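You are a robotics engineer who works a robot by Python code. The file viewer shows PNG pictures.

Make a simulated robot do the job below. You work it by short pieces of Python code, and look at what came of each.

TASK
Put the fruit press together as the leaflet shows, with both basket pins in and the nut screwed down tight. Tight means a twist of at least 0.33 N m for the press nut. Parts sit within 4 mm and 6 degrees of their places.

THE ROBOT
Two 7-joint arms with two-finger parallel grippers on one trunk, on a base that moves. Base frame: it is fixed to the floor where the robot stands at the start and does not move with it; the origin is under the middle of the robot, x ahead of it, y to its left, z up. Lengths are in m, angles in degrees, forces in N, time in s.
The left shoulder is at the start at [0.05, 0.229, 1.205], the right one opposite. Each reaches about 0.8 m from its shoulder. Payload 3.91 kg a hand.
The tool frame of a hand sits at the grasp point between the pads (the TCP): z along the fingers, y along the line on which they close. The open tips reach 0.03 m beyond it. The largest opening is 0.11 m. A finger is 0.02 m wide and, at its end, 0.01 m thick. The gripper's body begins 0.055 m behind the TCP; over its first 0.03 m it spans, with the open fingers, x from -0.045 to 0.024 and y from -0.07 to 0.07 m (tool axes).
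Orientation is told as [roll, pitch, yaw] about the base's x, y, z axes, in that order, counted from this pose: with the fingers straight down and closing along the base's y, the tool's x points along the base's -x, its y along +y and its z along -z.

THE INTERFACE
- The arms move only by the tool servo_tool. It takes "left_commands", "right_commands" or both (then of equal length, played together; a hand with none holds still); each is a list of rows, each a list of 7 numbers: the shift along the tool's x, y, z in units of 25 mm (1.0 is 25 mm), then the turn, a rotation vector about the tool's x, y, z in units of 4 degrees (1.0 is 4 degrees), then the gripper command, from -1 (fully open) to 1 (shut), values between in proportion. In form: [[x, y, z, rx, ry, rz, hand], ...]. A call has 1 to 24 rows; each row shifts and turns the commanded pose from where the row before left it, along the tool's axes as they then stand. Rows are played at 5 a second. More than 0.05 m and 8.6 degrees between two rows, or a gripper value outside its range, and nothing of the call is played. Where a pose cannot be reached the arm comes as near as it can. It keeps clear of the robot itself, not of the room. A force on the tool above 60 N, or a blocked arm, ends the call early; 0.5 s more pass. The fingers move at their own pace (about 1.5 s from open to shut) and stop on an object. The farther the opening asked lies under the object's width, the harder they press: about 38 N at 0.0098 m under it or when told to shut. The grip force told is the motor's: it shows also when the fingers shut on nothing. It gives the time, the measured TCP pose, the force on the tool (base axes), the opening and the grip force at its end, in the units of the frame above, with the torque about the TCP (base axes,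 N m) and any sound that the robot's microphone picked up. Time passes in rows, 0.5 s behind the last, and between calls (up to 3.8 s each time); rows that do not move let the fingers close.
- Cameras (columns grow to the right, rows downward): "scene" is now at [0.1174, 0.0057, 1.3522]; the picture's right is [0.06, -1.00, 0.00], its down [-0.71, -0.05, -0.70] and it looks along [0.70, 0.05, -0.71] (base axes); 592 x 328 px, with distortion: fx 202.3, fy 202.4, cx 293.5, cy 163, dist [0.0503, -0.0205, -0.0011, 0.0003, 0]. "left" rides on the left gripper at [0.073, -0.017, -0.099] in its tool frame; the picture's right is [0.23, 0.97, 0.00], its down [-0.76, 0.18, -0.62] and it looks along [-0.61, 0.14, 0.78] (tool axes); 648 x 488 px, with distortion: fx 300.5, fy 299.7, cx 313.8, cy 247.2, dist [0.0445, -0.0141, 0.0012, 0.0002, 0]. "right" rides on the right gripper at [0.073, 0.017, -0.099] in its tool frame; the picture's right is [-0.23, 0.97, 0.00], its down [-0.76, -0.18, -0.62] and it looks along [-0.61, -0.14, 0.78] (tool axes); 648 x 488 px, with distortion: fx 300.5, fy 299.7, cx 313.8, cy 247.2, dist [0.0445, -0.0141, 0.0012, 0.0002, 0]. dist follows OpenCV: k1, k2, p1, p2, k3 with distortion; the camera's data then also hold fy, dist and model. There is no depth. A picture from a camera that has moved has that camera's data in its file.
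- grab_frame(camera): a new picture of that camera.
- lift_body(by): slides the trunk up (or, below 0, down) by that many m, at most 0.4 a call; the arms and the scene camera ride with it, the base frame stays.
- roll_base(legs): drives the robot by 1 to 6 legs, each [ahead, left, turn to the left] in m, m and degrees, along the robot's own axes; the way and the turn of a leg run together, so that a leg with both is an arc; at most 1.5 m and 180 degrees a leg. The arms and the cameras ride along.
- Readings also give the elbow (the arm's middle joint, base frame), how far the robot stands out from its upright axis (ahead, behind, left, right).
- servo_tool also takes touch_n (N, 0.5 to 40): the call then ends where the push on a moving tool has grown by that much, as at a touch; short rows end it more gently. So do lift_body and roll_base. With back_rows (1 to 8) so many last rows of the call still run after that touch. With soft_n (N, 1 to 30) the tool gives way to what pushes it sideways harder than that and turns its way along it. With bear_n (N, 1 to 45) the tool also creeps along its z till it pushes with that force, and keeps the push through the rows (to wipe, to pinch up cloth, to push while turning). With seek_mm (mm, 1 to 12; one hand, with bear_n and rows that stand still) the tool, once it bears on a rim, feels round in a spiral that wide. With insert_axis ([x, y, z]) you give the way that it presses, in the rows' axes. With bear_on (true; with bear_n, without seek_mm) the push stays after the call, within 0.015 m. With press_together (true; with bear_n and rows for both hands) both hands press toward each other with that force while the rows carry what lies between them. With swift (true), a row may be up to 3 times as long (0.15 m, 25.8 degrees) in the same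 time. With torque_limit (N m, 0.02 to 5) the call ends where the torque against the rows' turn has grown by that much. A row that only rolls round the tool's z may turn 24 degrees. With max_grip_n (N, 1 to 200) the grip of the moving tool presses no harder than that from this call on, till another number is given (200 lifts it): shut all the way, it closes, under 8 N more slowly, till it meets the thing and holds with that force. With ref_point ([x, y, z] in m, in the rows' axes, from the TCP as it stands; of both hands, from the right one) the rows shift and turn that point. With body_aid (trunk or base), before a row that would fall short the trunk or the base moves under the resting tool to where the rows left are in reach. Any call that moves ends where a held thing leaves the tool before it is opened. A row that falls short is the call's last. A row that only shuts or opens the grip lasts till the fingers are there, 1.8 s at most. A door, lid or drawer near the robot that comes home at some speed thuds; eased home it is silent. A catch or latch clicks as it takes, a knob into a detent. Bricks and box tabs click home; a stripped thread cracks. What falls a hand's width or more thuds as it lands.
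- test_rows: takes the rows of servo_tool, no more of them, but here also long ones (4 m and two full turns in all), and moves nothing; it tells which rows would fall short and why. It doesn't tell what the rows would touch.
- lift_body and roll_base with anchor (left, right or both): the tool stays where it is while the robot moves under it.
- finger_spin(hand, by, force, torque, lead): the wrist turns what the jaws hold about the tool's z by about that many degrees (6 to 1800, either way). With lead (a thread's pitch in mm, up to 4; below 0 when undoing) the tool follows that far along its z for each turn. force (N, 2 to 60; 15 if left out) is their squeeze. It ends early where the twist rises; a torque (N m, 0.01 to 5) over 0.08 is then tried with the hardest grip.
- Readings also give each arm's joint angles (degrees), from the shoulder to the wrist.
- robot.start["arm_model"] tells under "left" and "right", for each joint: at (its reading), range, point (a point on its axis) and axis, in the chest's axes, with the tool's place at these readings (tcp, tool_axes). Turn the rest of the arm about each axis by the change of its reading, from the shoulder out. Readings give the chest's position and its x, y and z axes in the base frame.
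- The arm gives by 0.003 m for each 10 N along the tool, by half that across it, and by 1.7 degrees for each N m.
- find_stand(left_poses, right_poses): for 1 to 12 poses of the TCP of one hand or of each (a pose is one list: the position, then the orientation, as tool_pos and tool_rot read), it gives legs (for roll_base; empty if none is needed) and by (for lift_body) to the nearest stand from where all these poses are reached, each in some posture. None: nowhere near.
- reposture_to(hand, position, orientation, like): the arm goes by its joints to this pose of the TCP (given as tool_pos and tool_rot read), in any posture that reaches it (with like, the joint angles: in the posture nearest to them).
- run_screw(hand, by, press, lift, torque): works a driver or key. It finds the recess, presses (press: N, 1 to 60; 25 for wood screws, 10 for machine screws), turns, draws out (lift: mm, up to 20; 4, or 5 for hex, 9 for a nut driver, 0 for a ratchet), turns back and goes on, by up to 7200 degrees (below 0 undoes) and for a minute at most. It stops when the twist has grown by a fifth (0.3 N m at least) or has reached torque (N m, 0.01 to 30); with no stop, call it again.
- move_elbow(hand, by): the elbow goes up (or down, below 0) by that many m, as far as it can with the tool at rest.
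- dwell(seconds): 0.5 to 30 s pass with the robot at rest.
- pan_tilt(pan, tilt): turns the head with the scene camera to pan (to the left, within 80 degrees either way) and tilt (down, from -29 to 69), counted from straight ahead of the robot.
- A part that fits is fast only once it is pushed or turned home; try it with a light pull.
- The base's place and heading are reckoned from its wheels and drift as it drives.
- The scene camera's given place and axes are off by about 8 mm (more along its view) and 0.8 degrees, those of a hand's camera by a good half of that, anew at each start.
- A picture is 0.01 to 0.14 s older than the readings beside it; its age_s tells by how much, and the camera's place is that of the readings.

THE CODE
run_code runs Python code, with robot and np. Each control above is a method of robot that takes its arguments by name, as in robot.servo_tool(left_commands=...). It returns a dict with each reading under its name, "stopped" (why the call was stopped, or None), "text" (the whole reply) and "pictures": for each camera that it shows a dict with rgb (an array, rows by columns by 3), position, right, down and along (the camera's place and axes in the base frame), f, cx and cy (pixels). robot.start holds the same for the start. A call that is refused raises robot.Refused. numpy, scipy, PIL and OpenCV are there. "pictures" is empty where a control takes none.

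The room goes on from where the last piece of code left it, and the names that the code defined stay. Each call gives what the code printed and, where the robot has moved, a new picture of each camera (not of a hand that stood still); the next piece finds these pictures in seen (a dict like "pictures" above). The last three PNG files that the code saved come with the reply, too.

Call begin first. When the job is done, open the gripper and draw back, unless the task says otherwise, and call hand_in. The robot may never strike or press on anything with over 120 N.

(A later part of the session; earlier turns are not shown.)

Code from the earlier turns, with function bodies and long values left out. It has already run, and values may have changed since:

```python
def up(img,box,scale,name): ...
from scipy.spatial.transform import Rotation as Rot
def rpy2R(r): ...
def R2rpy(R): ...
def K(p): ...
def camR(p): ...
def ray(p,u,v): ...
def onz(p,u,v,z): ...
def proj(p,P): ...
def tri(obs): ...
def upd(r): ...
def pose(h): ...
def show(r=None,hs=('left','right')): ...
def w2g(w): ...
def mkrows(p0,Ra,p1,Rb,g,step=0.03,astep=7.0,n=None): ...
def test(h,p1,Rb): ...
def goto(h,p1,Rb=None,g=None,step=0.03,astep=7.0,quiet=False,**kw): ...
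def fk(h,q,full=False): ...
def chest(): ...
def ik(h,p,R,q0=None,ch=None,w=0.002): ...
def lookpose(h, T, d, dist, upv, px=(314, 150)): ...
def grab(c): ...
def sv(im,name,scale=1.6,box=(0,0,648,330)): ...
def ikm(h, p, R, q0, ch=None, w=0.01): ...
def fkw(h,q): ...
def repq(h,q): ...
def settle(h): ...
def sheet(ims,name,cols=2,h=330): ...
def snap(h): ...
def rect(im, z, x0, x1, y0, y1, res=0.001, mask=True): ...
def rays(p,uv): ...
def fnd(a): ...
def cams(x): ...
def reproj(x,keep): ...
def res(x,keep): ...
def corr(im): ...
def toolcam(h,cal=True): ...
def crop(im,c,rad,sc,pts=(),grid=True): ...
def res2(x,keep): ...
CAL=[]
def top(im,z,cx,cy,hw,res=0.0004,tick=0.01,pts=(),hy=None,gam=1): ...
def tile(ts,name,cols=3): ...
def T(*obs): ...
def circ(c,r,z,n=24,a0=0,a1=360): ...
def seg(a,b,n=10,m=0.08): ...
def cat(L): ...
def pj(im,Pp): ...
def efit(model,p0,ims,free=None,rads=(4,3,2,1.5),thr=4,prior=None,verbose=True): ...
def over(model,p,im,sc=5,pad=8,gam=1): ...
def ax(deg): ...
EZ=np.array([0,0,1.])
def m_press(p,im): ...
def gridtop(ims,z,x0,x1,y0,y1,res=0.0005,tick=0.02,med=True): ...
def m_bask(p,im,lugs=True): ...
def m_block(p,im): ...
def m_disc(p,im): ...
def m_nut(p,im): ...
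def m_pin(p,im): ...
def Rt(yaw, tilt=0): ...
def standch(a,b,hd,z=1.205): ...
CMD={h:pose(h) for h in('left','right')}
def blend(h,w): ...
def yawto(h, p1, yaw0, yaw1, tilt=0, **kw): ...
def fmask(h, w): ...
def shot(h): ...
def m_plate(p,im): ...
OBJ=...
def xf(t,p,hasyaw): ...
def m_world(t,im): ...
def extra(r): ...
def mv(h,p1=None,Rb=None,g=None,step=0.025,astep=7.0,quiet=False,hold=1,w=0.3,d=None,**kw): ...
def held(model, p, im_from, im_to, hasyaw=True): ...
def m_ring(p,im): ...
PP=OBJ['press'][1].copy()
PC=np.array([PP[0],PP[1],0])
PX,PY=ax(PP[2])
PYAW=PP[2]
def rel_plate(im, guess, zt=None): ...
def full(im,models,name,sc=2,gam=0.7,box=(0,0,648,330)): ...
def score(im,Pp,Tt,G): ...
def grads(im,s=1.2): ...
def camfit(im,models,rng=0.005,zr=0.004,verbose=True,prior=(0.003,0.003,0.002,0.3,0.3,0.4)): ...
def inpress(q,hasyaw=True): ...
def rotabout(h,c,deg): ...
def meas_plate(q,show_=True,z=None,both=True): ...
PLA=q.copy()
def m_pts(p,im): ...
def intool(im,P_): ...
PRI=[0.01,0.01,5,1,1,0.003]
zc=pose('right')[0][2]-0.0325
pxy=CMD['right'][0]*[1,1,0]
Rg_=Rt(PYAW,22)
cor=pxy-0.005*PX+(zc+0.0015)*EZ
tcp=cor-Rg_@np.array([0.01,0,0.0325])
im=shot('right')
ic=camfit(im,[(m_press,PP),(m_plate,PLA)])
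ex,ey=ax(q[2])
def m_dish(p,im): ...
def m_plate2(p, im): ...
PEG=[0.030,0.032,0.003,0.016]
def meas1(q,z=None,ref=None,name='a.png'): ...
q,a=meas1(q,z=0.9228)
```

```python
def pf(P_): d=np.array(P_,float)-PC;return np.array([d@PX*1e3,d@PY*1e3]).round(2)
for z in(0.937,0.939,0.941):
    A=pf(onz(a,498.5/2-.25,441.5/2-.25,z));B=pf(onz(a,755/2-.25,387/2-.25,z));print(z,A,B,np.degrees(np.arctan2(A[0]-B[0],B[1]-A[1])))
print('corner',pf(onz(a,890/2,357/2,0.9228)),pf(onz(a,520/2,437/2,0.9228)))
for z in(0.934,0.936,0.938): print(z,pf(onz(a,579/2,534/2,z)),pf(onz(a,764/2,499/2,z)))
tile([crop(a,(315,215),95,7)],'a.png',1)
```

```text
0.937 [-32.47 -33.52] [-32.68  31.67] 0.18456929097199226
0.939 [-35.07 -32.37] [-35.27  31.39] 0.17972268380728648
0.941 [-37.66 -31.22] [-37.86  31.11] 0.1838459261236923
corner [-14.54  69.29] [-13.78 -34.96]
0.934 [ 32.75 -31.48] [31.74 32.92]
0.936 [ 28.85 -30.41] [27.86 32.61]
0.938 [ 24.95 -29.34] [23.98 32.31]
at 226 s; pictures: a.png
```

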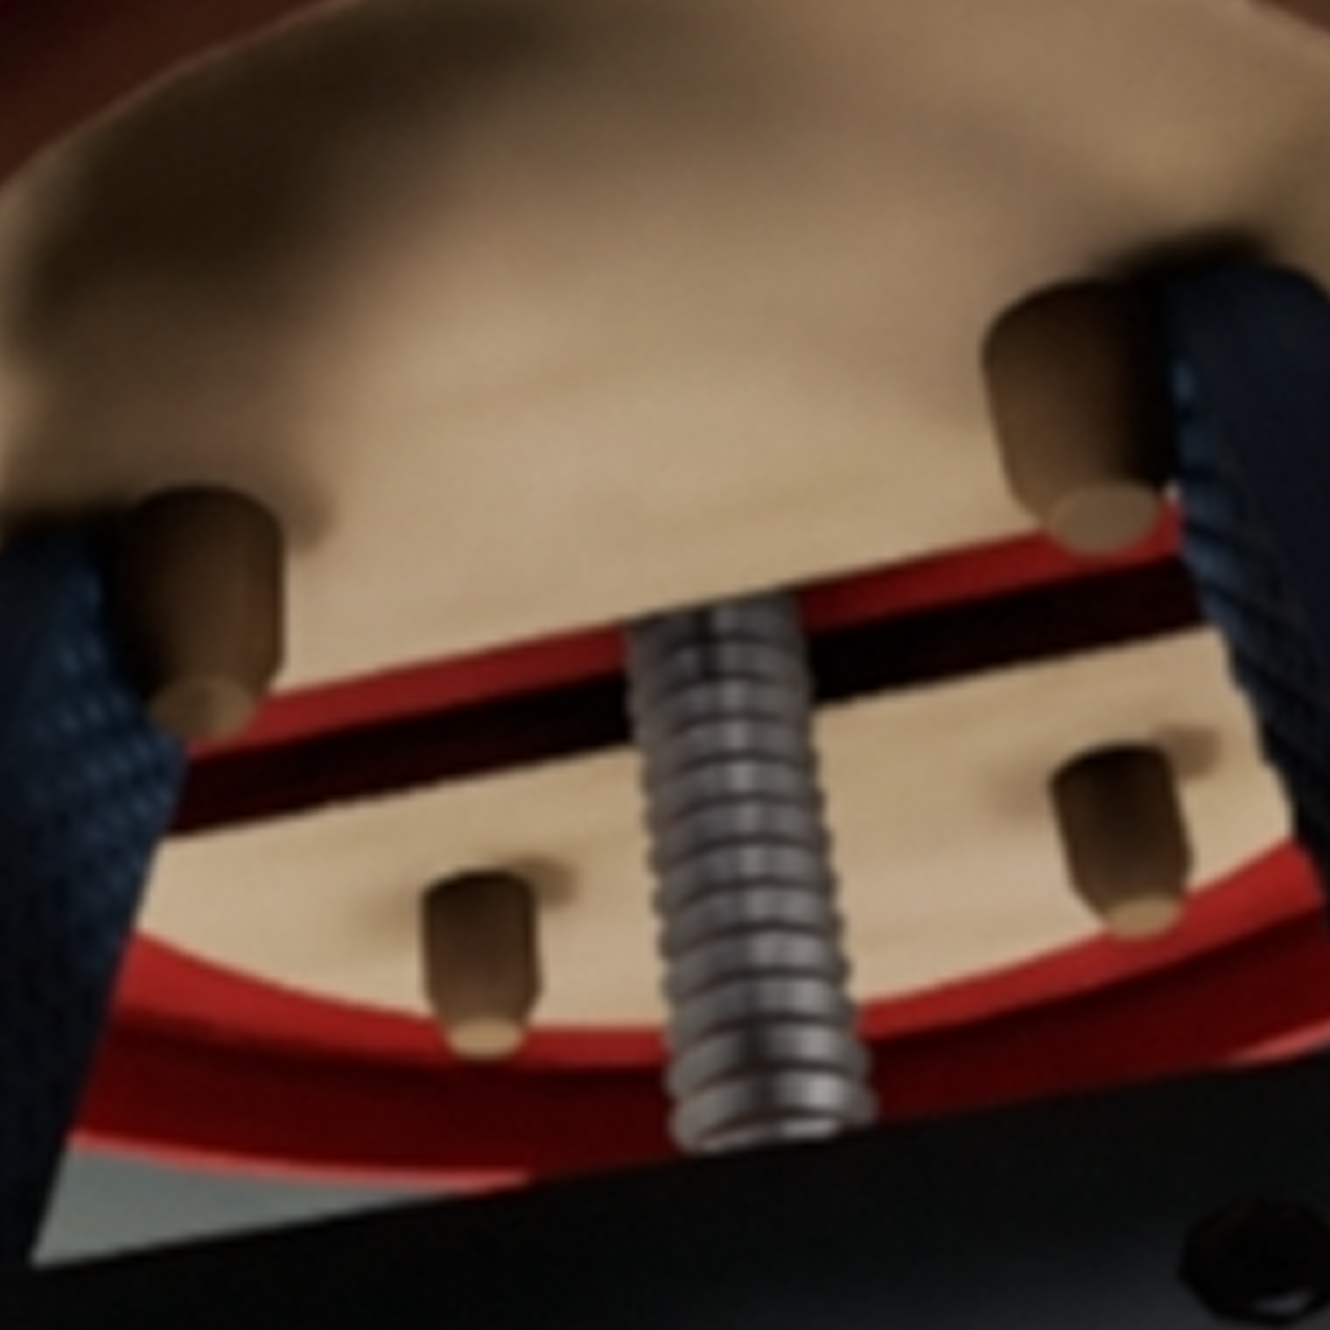

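```python
def meas1(q,z=None,ref=None,name='a.png'):
    ref=ref or [(m_dish,PP),(m_plate,PLA)]
    a=camfit(shot('right'),ref);q=np.array(q,float)
    if z:q[5]=z
    q=efit(m_plate2,q,[a],free=[0,1],rads=(6,4,3),prior=PRI,verbose=False)
    q=efit(m_plate2,q,[a],free=[0,1,2,5],rads=(3,2,1.5),prior=[0.01,0.01,2,1,1,0.002]);print(inpress(q))
    if name: full(a,ref+[(m_plate2,q)],name)
    return q,a
dd=0.005*PX+0.0005*PY
mv('right',d=dd,step=0.002,touch_n=4,w=0)
r=mv('right',d=[0,0,-0.008],step=0.001,touch_n=3,w=0)
q[:2]+=dd[:2];q[2]=PYAW+180.3;q,a=meas1(q,z=0.920)
```

```text
t 227.3 stopped: None
  right [0.621, 0.2876, 0.9603] [0.1, -22.1, -15.2] F [0.5, 0.0, -0.6] T [0.01, -0.01, 0.02] w 0.075 g 22.2 J [89.3, 20.3, -101.6, 98.0, -113.5, 85.6, -69.5]
   >> ["stopped in row 7 (right hand): the force on the tool changed by as much as was asked; the commanded pose now lies on the row's line, as far along as the tool got"]
t 229.2 stopped: stopped in row 7 (right hand): the force on the tool changed by as much as was asked; the commanded pose now lies on the row's line, as far along as the tool got
  right [0.6218, 0.2895, 0.9554] [0.1, -22.1, -15.2] F [0.3, 0.2, 0.6] T [-0.01, -0.05, 0.02] w 0.075 g 22.1 J [88.9, 20.1, -101.9, 97.7, -113.9, 85.2, -69.3]
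camera correction mm/deg [-0.221  -0.389   0.4058  0.0796  0.0688  0.0075]
fit [  0.657    0.2788 165.2994   0.07     0.0092   0.9204] n 51 med 0.15
[-1.58  0.46  0.38]
at 229 s; pictures: scene, right, a.png
```

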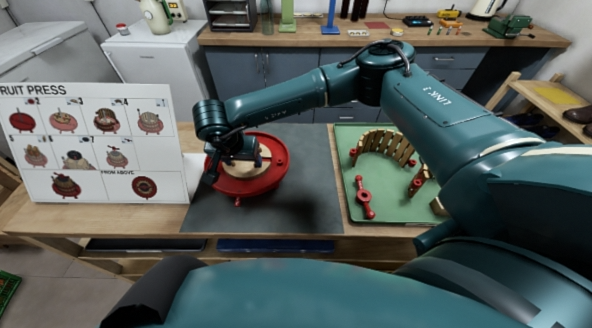

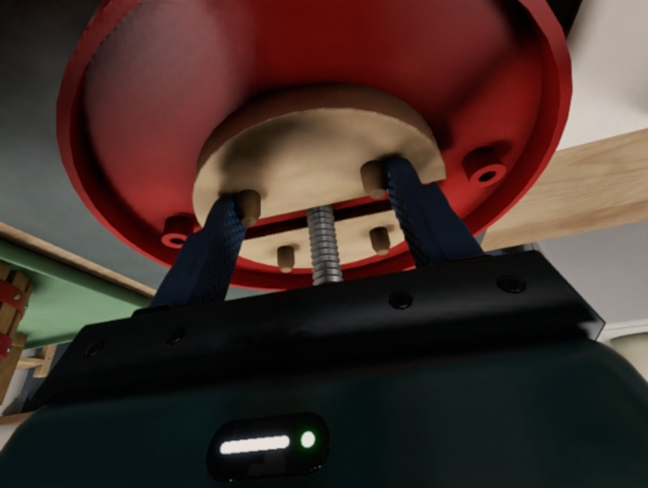

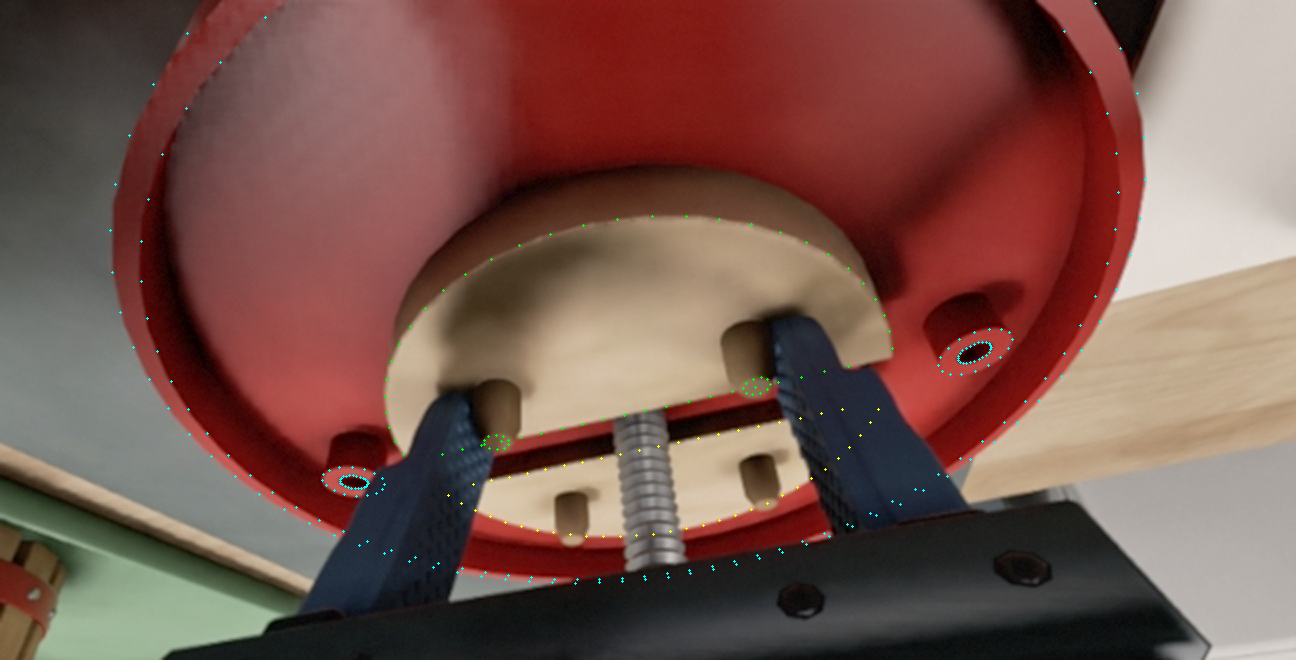

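```python
mv('right',d=0.0015*PX+0.0003*EZ,step=0.001,w=0)
q,a=meas1(q,name=None)
mv('right',g=w2g(0.095),hold=3)
mv('right',d=-0.012*PX+0.03*EZ,step=0.01,quiet=True)
mv('right',PC-0.07*PX+1.05*EZ,Rt(PYAW,12),quiet=True)
mv('right',PC-0.06*PX+1.125*EZ,Rt(PYAW),g=-1)
a1=camfit(shot('right'),[(m_dish,PP)])
mv('right',PC-0.03*PY+1.13*EZ,Rt(-100),quiet=True)
mv('right',PC+0.03*PX+1.13*EZ,Rt(-170))
a2=camfit(shot('right'),[(m_dish,PP)])
PLB=efit(m_plate2,q,[a1,a2],free=[0,1,2],rads=(3,2,1.5));PLA=efit(m_plate2,PLA,[a1,a2],free=[0,1,2],rads=(3,2,1.5));print(inpress(PLA),inpress(PLB))
tile([full(i_,[(m_dish,PP),(m_plate2,PLA),(m_plate2,PLB)],None,3,box=(160,0,500,290)) for i_ in(a1,a2)],'a.png',1)
```

```text
t 229.8 stopped: None
  right [0.6199, 0.2876, 0.9563] [0.1, -22.1, -15.1] F [-0.4, 0.1, -0.5] T [-0.02, 0.0, 0.01] w 0.075 g 22.0 J [88.9, 20.3, -101.9, 97.9, -113.9, 85.2, -69.3]
camera correction mm/deg [ 0.4338 -0.9875 -0.3516  0.1325  0.126   0.0705]
fit [  0.6568   0.278  165.1999   0.07     0.0092   0.9204] n 51 med 0.16
[-1.61 -0.45  0.28]
t 231.2 stopped: None
  right [0.6214, 0.2881, 0.9555] [0.1, -22.1, -15.1] F [-0.4, -0.4, 0.1] T [0.0, -0.01, -0.02] w 0.095 g 0.1 J [88.9, 20.3, -101.9, 97.7, -113.9, 85.2, -69.5]
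t 235.1 stopped: None
  right [0.6006, 0.2913, 1.1281] [-0.3, 0.3, -14.8] F [0.2, -0.3, -0.5] T [0.02, -0.03, 0.04] w 0.1101 g 0.0 J [99.7, 21.5, -83.0, 87.3, -81.0, 101.1, -83.5]
camera correction mm/deg [ 0.9815 -0.1868  0.2457  0.0212 -0.0539 -0.1753]
t 240.8 stopped: None
  right [0.6867, 0.2696, 1.1296] [-0.1, -0.2, -170.2] F [0.4, -0.4, -0.1] T [0.01, -0.03, -0.01] w 0.1101 g 0.2 J [103.6, 19.6, -91.0, 67.6, -79.3, 98.1, 53.3]
camera correction mm/deg [ 1.6839 -0.3644  0.0005  0.0175 -0.0076 -0.259 ]
fit [  0.6574   0.278  165.0392   0.07     0.0092   0.9204] n 136 med 0.18
fit [  0.6582   0.279  -14.8313   0.07     0.0092   0.9199] n 136 med 0.23
[-0.53  0.93  0.25] [-1.02 -0.3   0.12]
at 241 s; pictures: scene, right, a.png
```

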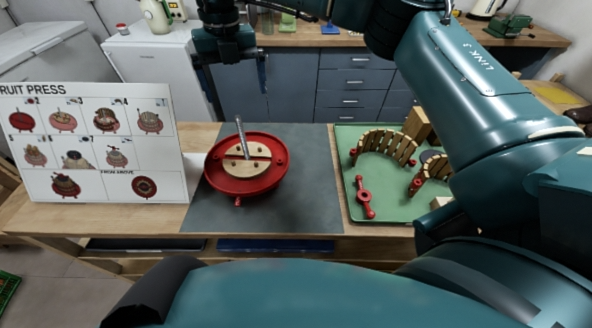

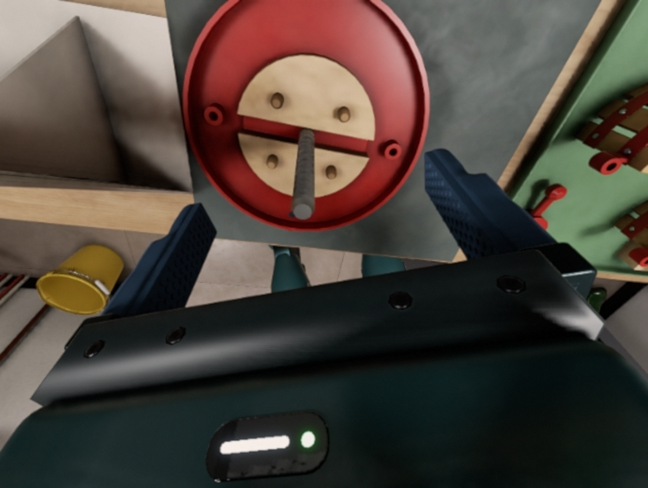

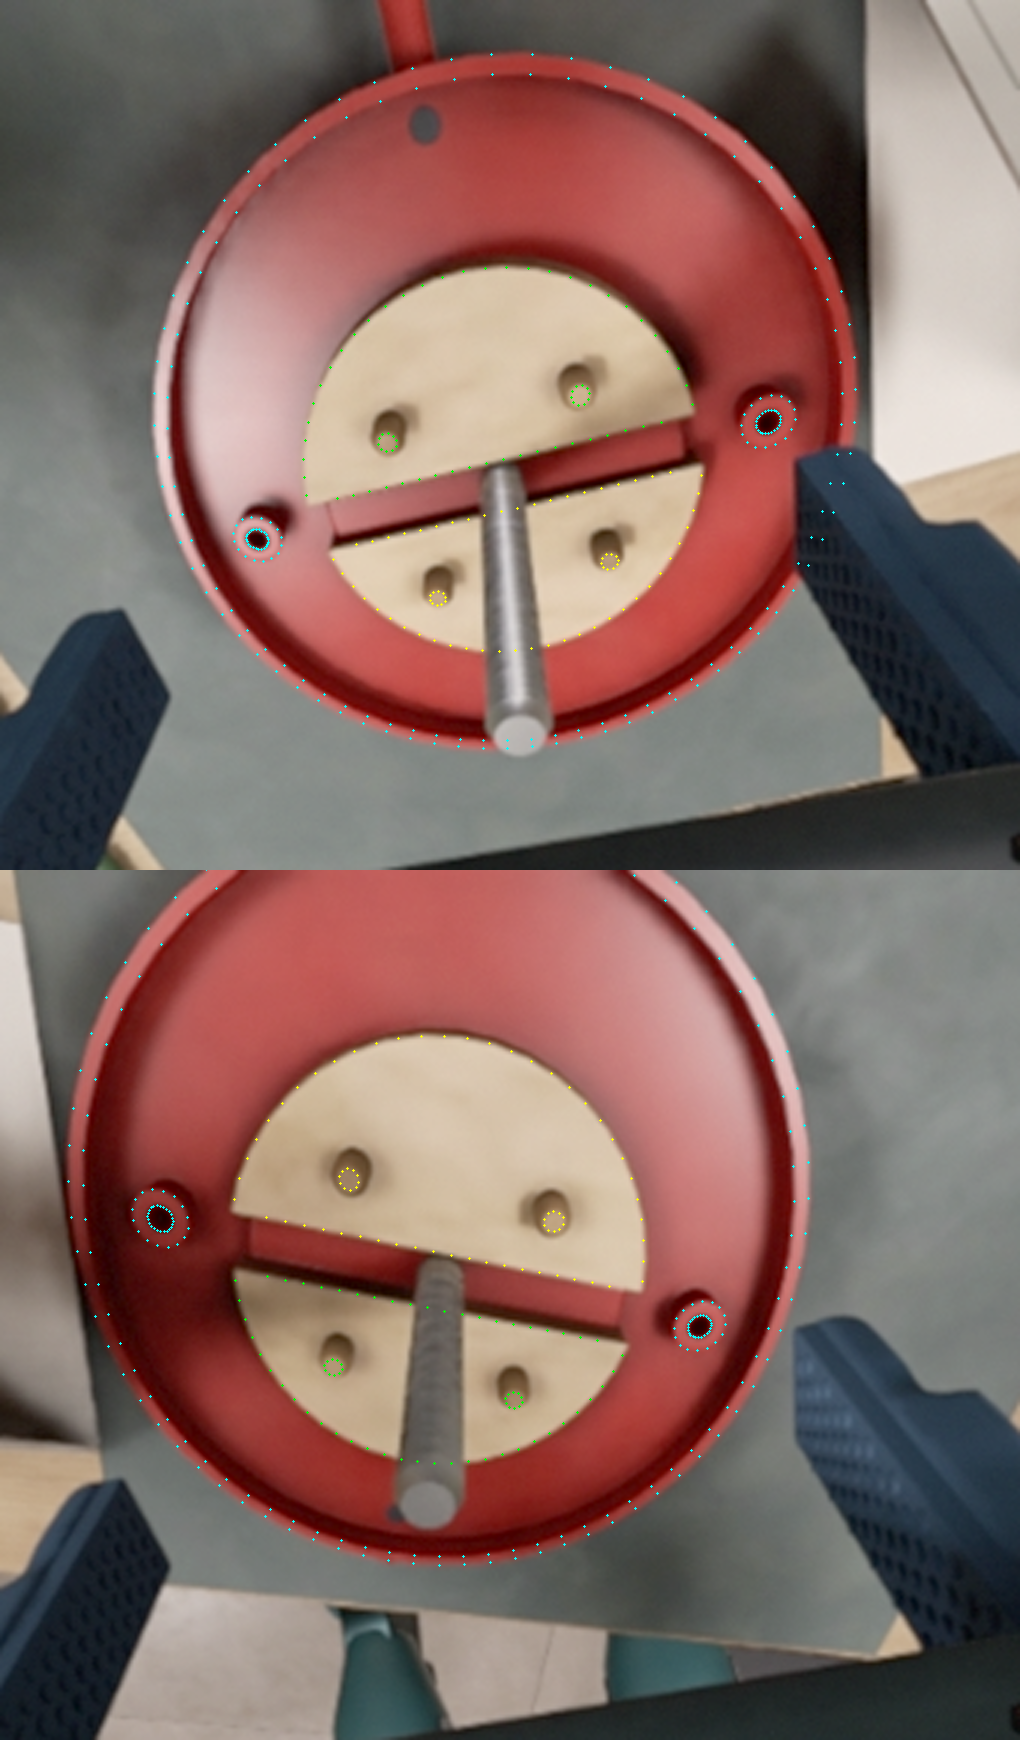

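```python
p=OBJ['b1'][1];ex,ey=ax(p[2]);gb=np.r_[p[:2],0]+0.0761*ex
mv('right',[0.68,0.05,1.12],Rt(-130),quiet=True)
mv('right',gb+1.07*EZ,Rt(p[2]-90),g=w2g(0.04))
im=shot('right');q=efit(m_bask,p,[im],free=[0,1,2],rads=(4,3,2));print(q[:3]-p[:3])
full(im,[(m_bask,q),(m_bask,OBJ['b2'][1]),(m_disc,OBJ['disc'][1]),(m_block,OBJ['k1'][1])],'a.png')
tile([crop(CAL[23],(120,165),60,8),crop(CAL[20],(410,175),60,8)],'b.png',1)
```

```text
t 245.4 stopped: None
  right [0.6652, -0.131, 1.07] [0.2, 0.0, -101.5] F [-0.7, -0.5, 0.2] T [-0.05, 0.01, -0.01] w 0.0499 g 0.0 J [97.4, 77.8, -89.6, 89.5, -88.6, 97.5, -52.3]
fit [  0.5933  -0.1155 -11.4855   0.0721   0.0801   0.9569   0.0103  19.975
   0.0939   0.9411   0.897    0.0042   0.0088] n 111 med 0.29
[ 0.0001  0.0011 -0.1389]
at 245 s; pictures: scene, right, a.png, b.png
```

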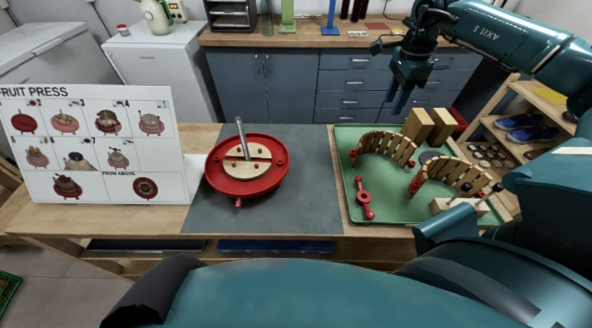

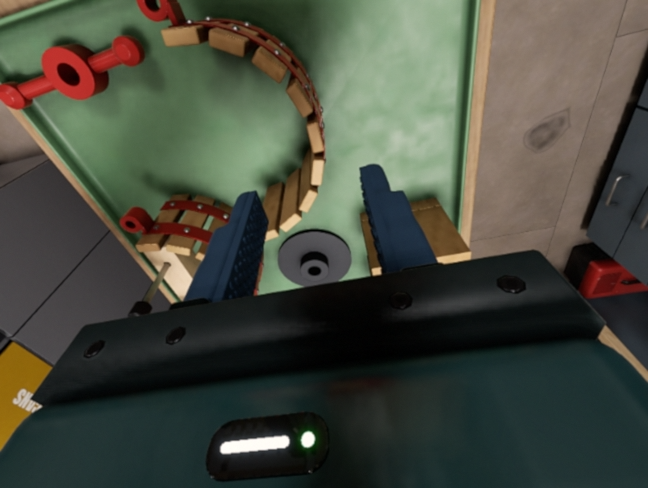

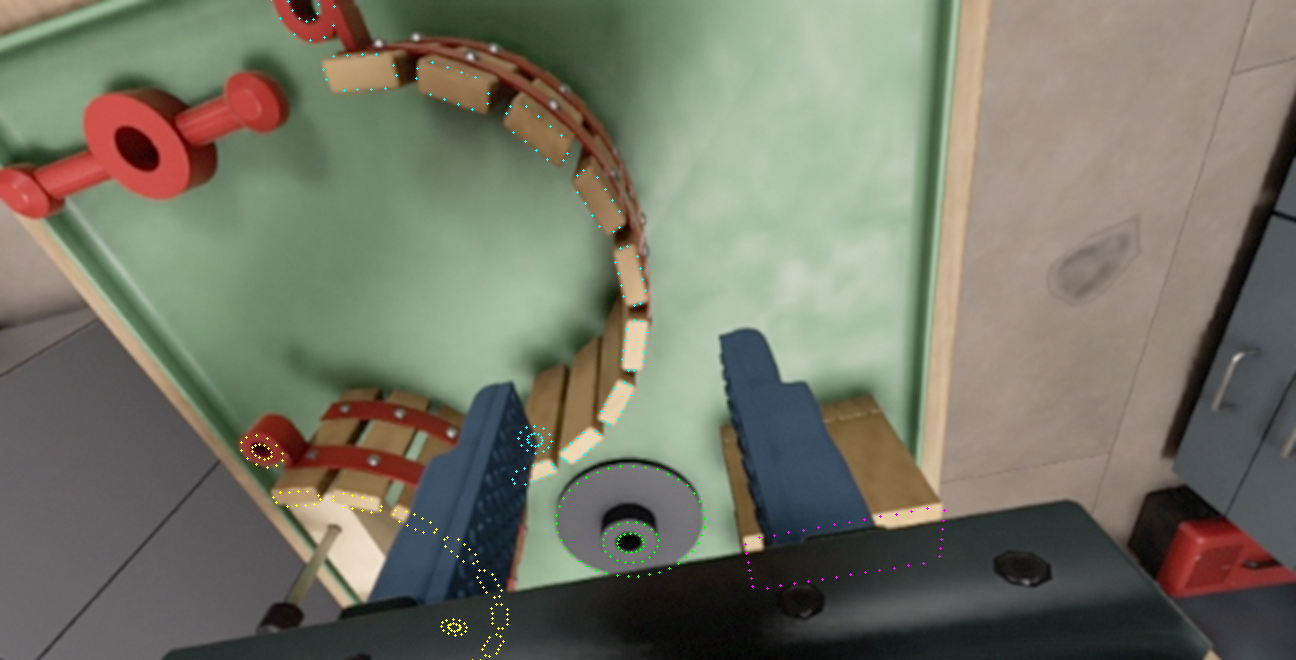

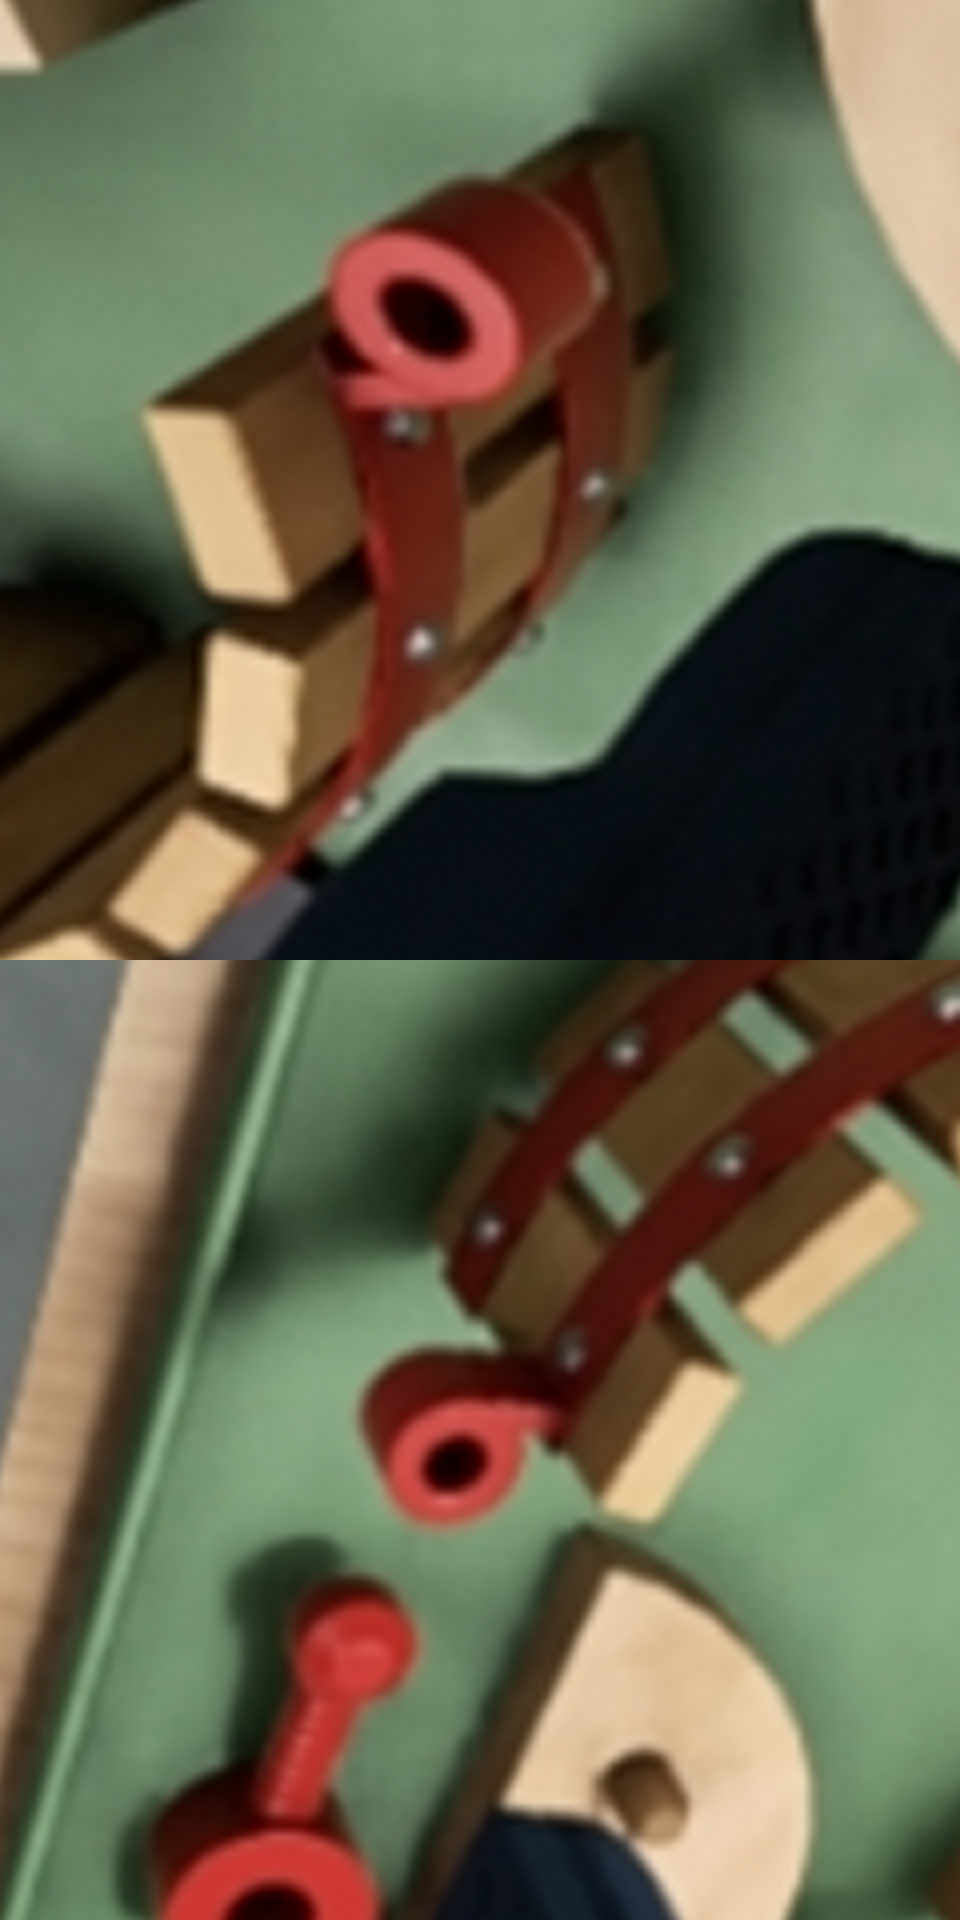

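```python
ex,ey=ax(q[2]);gb=np.r_[q[:2],0]+0.0761*ex
mv('right',gb+1.0*EZ,Rt(q[2]-90),g=w2g(0.035),hold=2)
im=shot('right');q=efit(m_bask,q,[im],free=[0,1,2],rads=(6,4,3,2));ex,ey=ax(q[2]);e=intool(im,np.r_[q[:2],0.957]+0.0761*ex);print('slat in tool',e,'yaw',q[2]-90-R2rpy(im['tR'])[2])
full(im,[(m_bask,q)],'a.png')
```

```text
t 246.7 stopped: None
  right [0.6688, -0.1307, 1.0001] [0.2, 0.0, -101.4] F [0.4, 0.0, 1.1] T [0.0, -0.02, 0.03] w 0.0347 g 0.0 J [89.2, 77.8, -92.5, 89.4, -90.3, 86.7, -52.7]
fit [  0.5935  -0.1157 -11.1669   0.0721   0.0801   0.9569   0.0103  19.975
   0.0939   0.9411   0.897    0.0042   0.0088] n 97 med 0.34
slat in tool [-0.0005 -0.0001  0.0433] yaw 0.23311845999977265
at 247 s; pictures: scene, right, a.png
```

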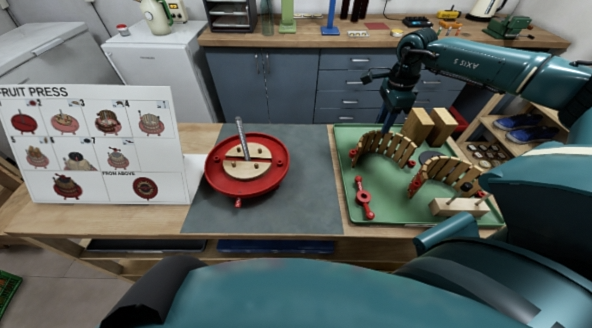

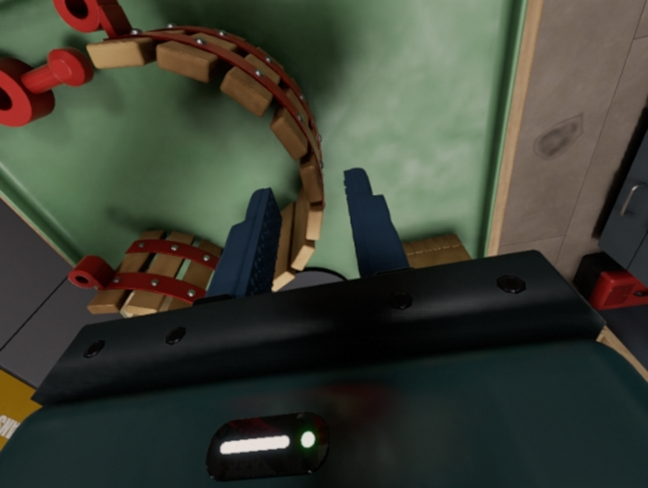

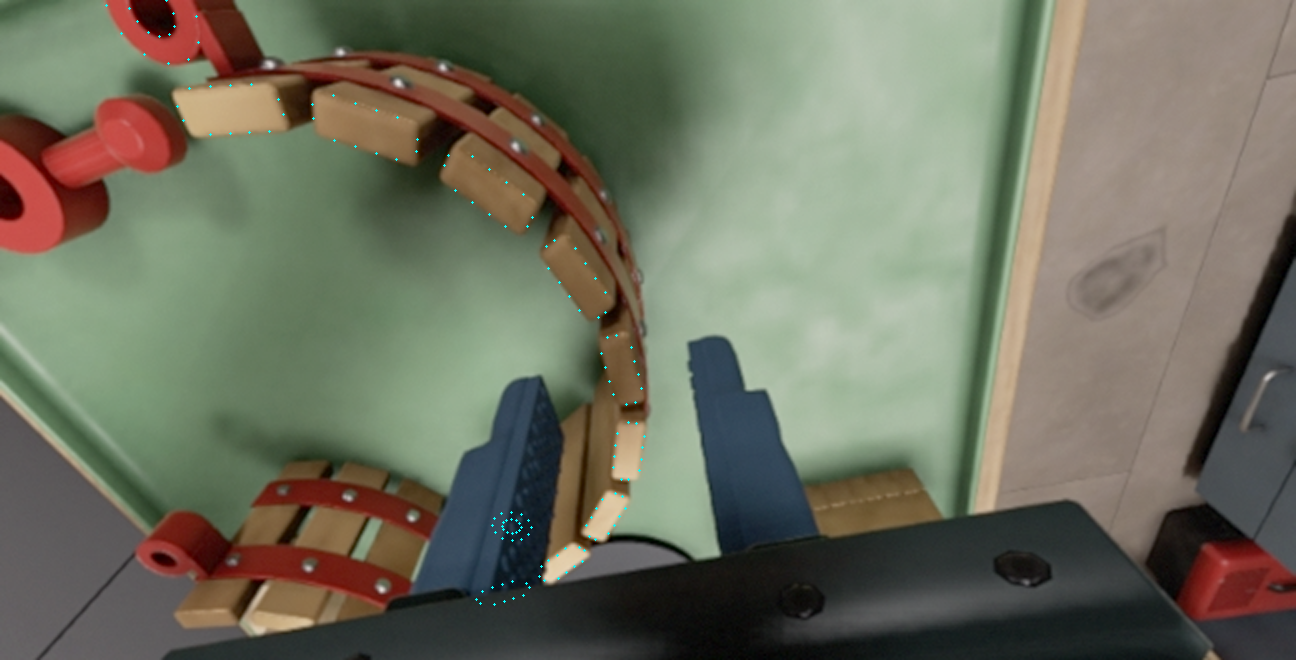

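```python
mv('right',d=[0,0,-0.024],step=0.005,touch_n=4)
mv('right',g=1,max_grip_n=38,hold=6)
i0=shot('right')
mv('right',d=[0,0,0.025],step=0.005,hold=3)
i1=shot('right')
def m_bask6(p,im):
    # p: x,y,yaw,dz,tilt about own y (deg), tilt about own x (deg); pivot at the top of the middle slat
    b=np.array(OBJ['b1'][1]);b[:3]=p[:3];Pp,Tt=m_bask(b,im);ex,ey=ax(p[2]);c=np.r_[p[:2],b[5]]+0.0761*ex
    Q=Rot.from_rotvec(np.radians(p[4])*ey+np.radians(p[5])*ex).as_matrix();return (Pp-c)@Q.T+c+p[3]*EZ,Tt@Q.T
q0=efit(m_bask6,[*q[:3],0,0,0],[i0],free=[0,1,2,3],rads=(6,4,3,2))
q1=efit(m_bask6,q0+[*(i1['tp']-i0['tp'])[:2],0,(i1['tp']-i0['tp'])[2],0,0],[i1],rads=(6,4,3,2),prior=[0.003,0.003,2,0.002,3,2])
tile([full(i0,[(m_bask6,q0)],None,box=(0,0,450,330)),full(i1,[(m_bask6,q1)],None,box=(0,0,450,330))],'a.png',1)
```

```text
t 248.1 stopped: None
  right [0.6676, -0.1315, 0.9758] [0.2, 0.0, -101.4] F [1.1, -0.3, 0.9] T [0.01, 0.0, 0.01] w 0.0347 g 0.0 J [86.4, 77.7, -93.5, 89.2, -90.8, 82.8, -52.5]
t 250.1 stopped: None
  right [0.6675, -0.1294, 0.9764] [0.2, 0.0, -101.4] F [0.5, -0.4, -0.4] T [-0.01, -0.03, -0.01] w 0.0077 g 38.1 J [86.4, 77.7, -93.4, 89.3, -90.8, 82.9, -52.5]
t 251.9 stopped: None
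  right [0.666, -0.1319, 0.9998] [0.3, 0.0, -101.4] F [-0.6, 0.2, -1.9] T [-0.01, -0.05, 0.0] w 0.0077 g 38.0 J [88.5, 78.3, -91.5, 90.0, -90.5, 86.9, -52.5]
fit [  0.5932  -0.1159 -11.0412  -0.0004   0.       0.    ] n 63 med 0.36
fit [  0.5914  -0.1176 -10.9604   0.0252  -0.2072  -0.2536] n 68 med 0.32
at 252 s; pictures: scene, right, a.png
```

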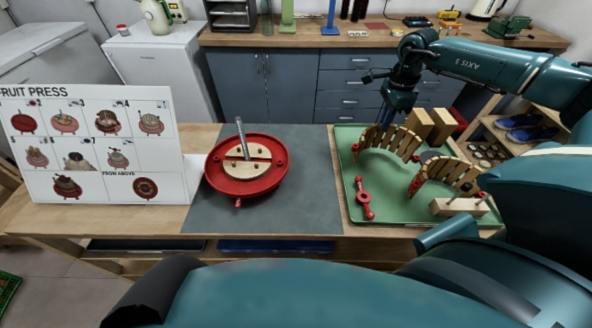

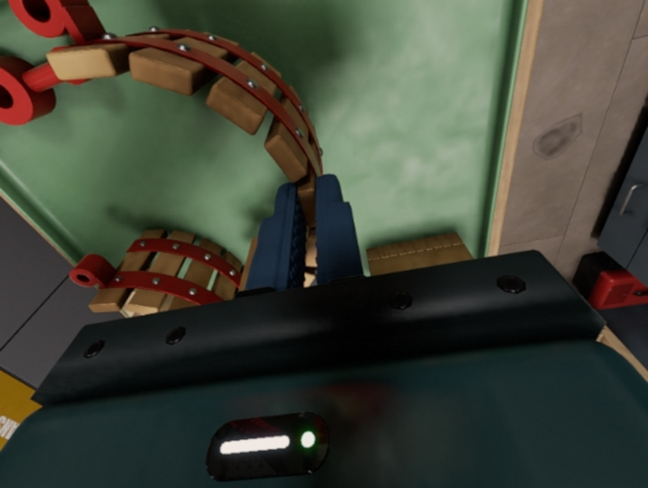

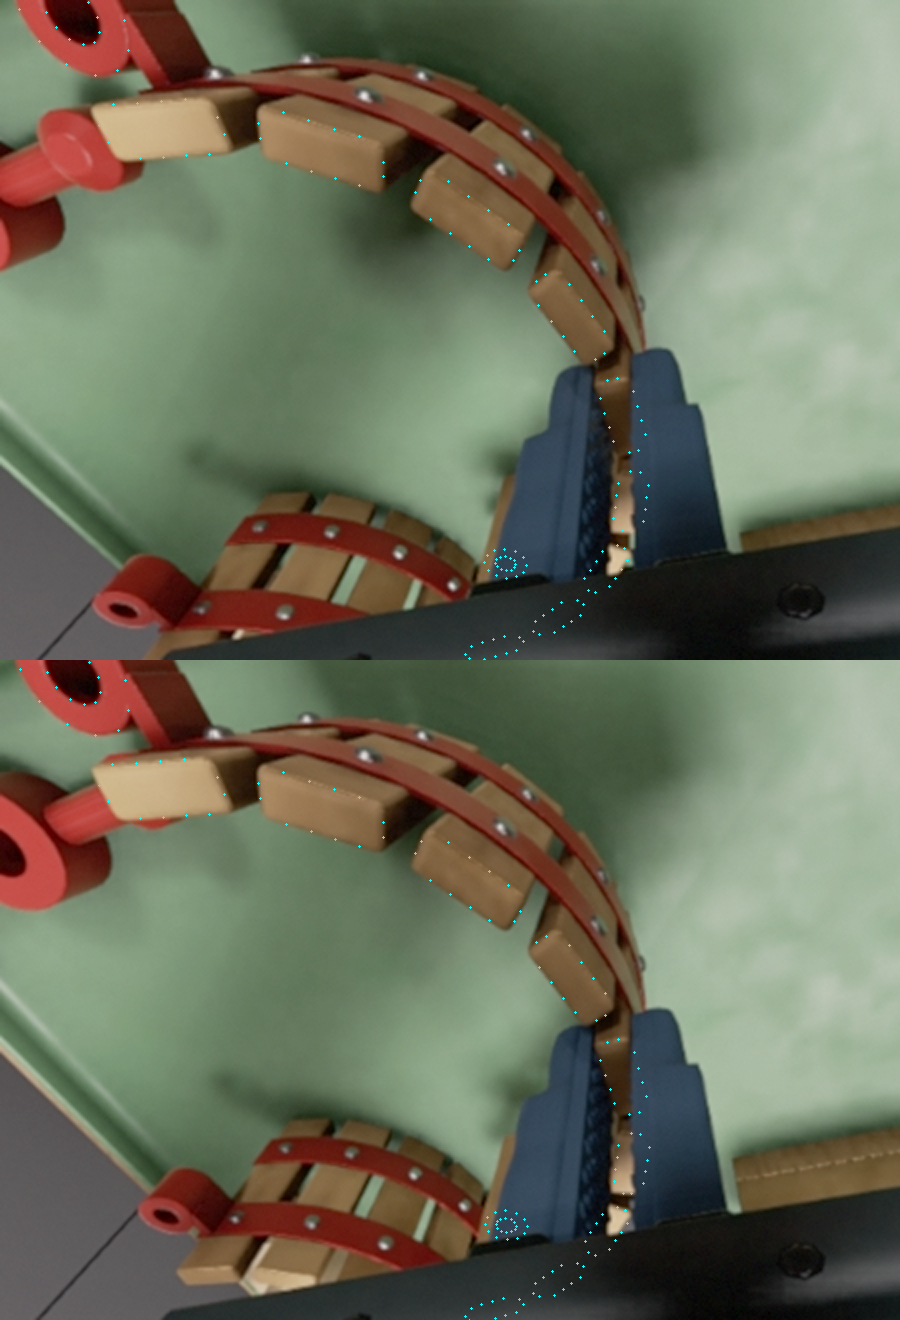

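```python
mv('right',d=[0,0,0.095],step=0.015,quiet=True)
Rb_=Rt(PYAW-90.2)
mv('right',PC+0.112*PX-0.2*PY+1.095*EZ,Rb_,step=0.02,quiet=True)
mv('right',PC+0.112*PX+1.095*EZ,Rb_,step=0.015)
mv('left',[0.50,0.38,1.18],Rt(0),quiet=True);mv('left',[0.555,0.32,1.13],Rt(-10))
mv('right',PC+0.096*PX+1.06*EZ,Rb_,step=0.01)
def m_dish_near(p,im):
    Pp,Tt=m_dish(p,im);return Pp,Tt
def meas_b(q,ref,name='a.png',free=(0,1,2,3),hands=('right','left'),rads=(6,4,3,2,1.5)):
    ims=[camfit(shot(h),ref,verbose=False) for h in hands]
    q=np.array(q,float)
    for i_ in ims: print(i_['hand'],(i_['dt'][:3]*1e3).round(1),i_['dt'][3:].round(2),inpress(efit(m_bask6,q,[i_],free=[0,1,2],rads=rads,prior=[0.003,0.003,2,0.002,1,1],verbose=False)))
    q=efit(m_bask6,q,ims,free=free,rads=rads,prior=[0.003,0.003,2,0.002,1,1],verbose=False);print('both',inpress(q),q[3:])
    if name: tile([full(i_,ref+[(m_bask6,q)],None,2,box=(0,0,648,320)) for i_ in ims],name,1)
    return q,ims
REF=[(m_dish,PP),(m_plate2,PLA),(m_plate2,PLB)]
q,ims=meas_b([*(PC+0.02*PX)[:2],PYAW,1.06-0.976,0,0],REF)
```

```text
t 259.6 stopped: None
  right [0.7667, 0.2492, 1.0956] [-0.3, -0.1, -105.2] F [-0.4, 0.3, -2.3] T [0.0, -0.08, -0.02] w 0.0077 g 37.7 J [97.2, 12.5, -88.5, 42.3, -87.3, 97.5, -30.2]
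t 263.5 stopped: None
  left [0.5536, 0.3203, 1.1314] [0.3, -0.1, -10.1] F [0.2, -0.4, 0.5] T [0.03, -0.02, -0.01] w 0.11 g 0.1 J [107.2, 10.0, -91.2, 86.5, -73.4, 93.0, -127.8]
t 264.6 stopped: None
  right [0.7499, 0.2549, 1.0595] [-0.2, 0.0, -105.1] F [-0.2, 0.2, -2.8] T [0.0, -0.04, -0.03] w 0.0077 g 38.0 J [93.7, 15.7, -89.2, 51.4, -88.2, 93.7, -24.5]
right [ 1.4 -0.7  0.1] [-0.18 -0.15 -0.22] [20.04  0.95 -0.22]
left [ 1.5 -0.6  0.1] [-0.01 -0.01 -0.13] [18.12  0.75 -0.38]
both [19.56  0.89 -0.25] [0.083 0.    0.   ]
at 265 s; pictures: scene, right, left, a.png
```

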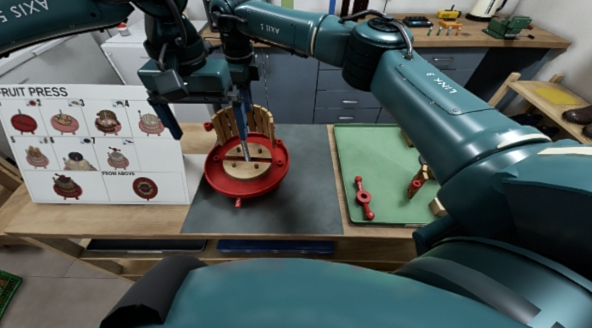

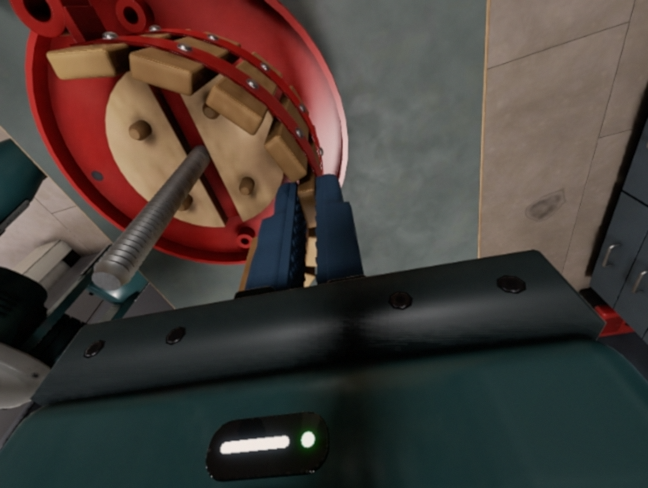

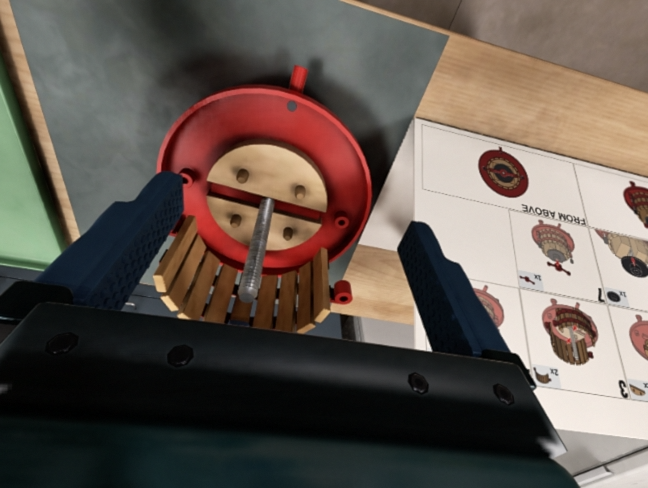

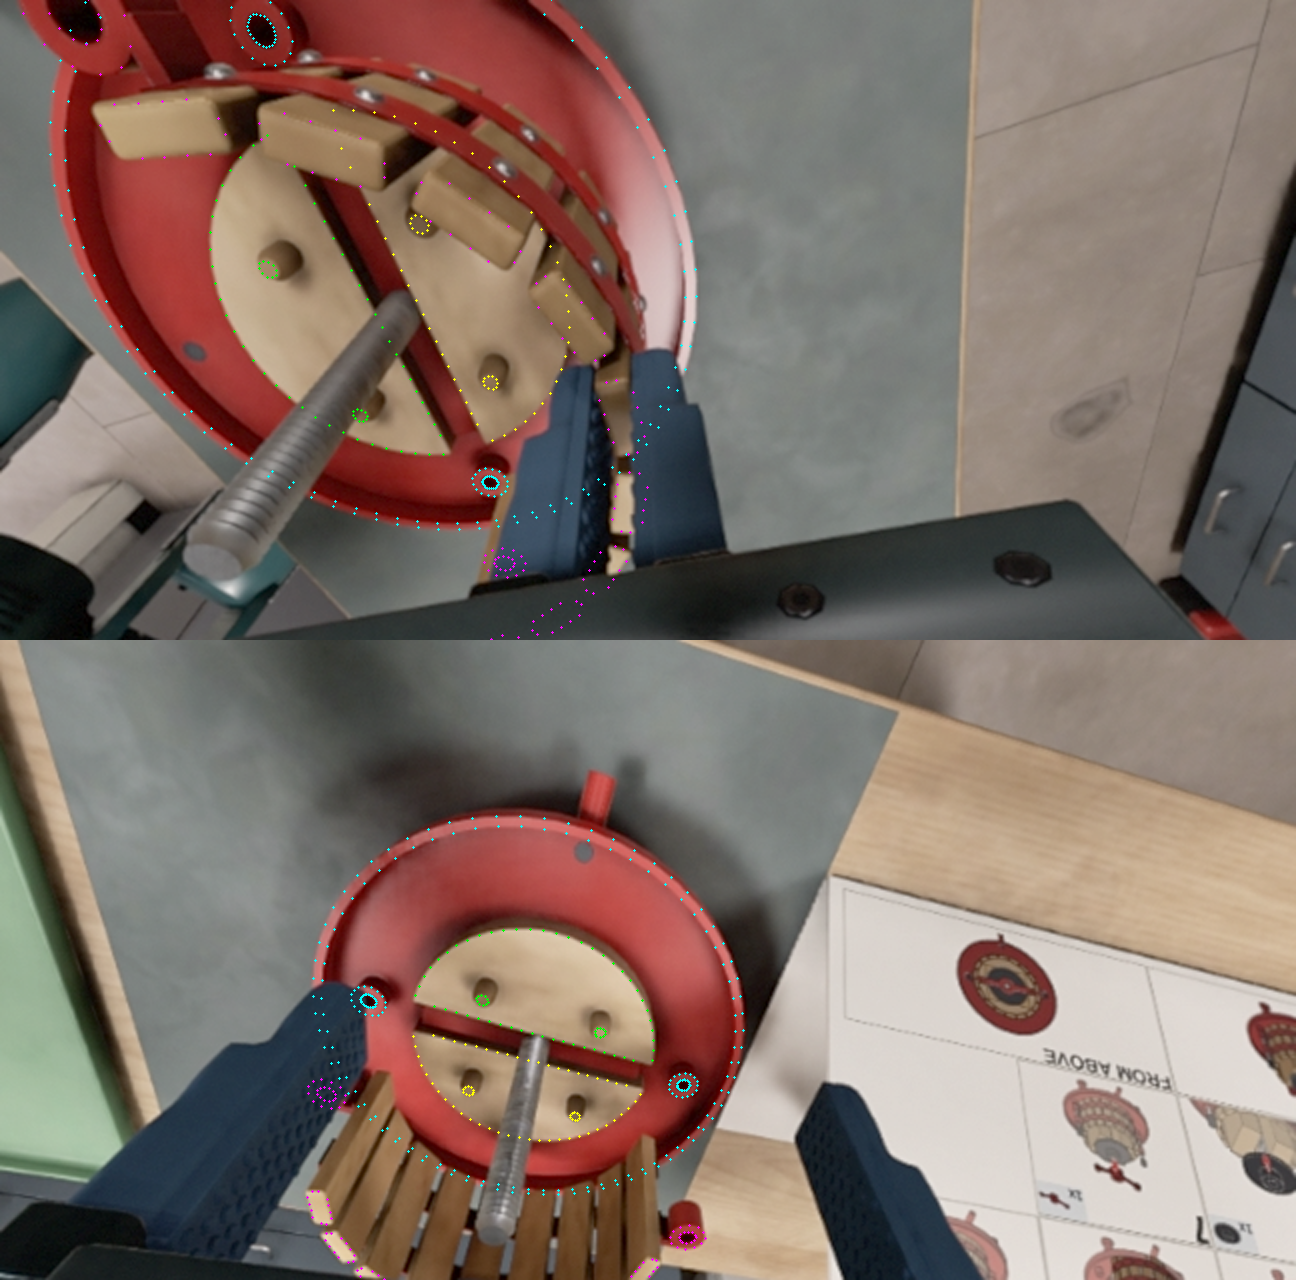

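```python
mv('left',[0.565,0.30,1.13],Rt(-14))
mv('right',d=-0.0008*PY-0.040*EZ,step=0.005,touch_n=4,w=0)
r=mv('right',d=-0.0135*PX,step=0.003,touch_n=3,w=0)
q[:2]+=(-0.0135*PX-0.0008*PY)[:2];q[3]=0.043
q,ims=meas_b(q,REF)
```

```text
t 265.4 stopped: None
  left [0.5628, 0.3004, 1.1308] [-0.1, -0.1, -14.2] F [-0.2, -0.5, -0.4] T [0.01, 0.05, -0.01] w 0.11 g 0.1 J [106.5, 6.1, -90.8, 82.1, -73.9, 93.1, -132.3]
t 267.6 stopped: None
  right [0.7509, 0.2535, 1.02] [-0.2, 0.0, -105.1] F [-0.4, 0.1, -2.1] T [0.01, -0.04, 0.02] w 0.0077 g 38.3 J [90.2, 16.2, -90.2, 52.2, -89.6, 90.0, -24.4]
t 269.0 stopped: None
  right [0.7373, 0.2554, 1.0196] [-0.2, 0.0, -105.2] F [-0.2, 0.1, -3.0] T [0.03, -0.03, -0.02] w 0.0077 g 37.7 J [90.2, 17.9, -90.2, 57.2, -89.6, 90.1, -21.0]
right [ 1.5 -0.5  0.9] [-0.02 -0.11 -0.34] [ 5.94 -1.08 -0.25]
left [ 1.1 -0.1 -0.4] [-0.02  0.09 -0.11] [ 7.77 -0.94 -0.35]
both [ 6.54 -1.05 -0.4 ] [0.0443 0.     0.    ]
at 269 s; pictures: scene, right, left, a.png
```

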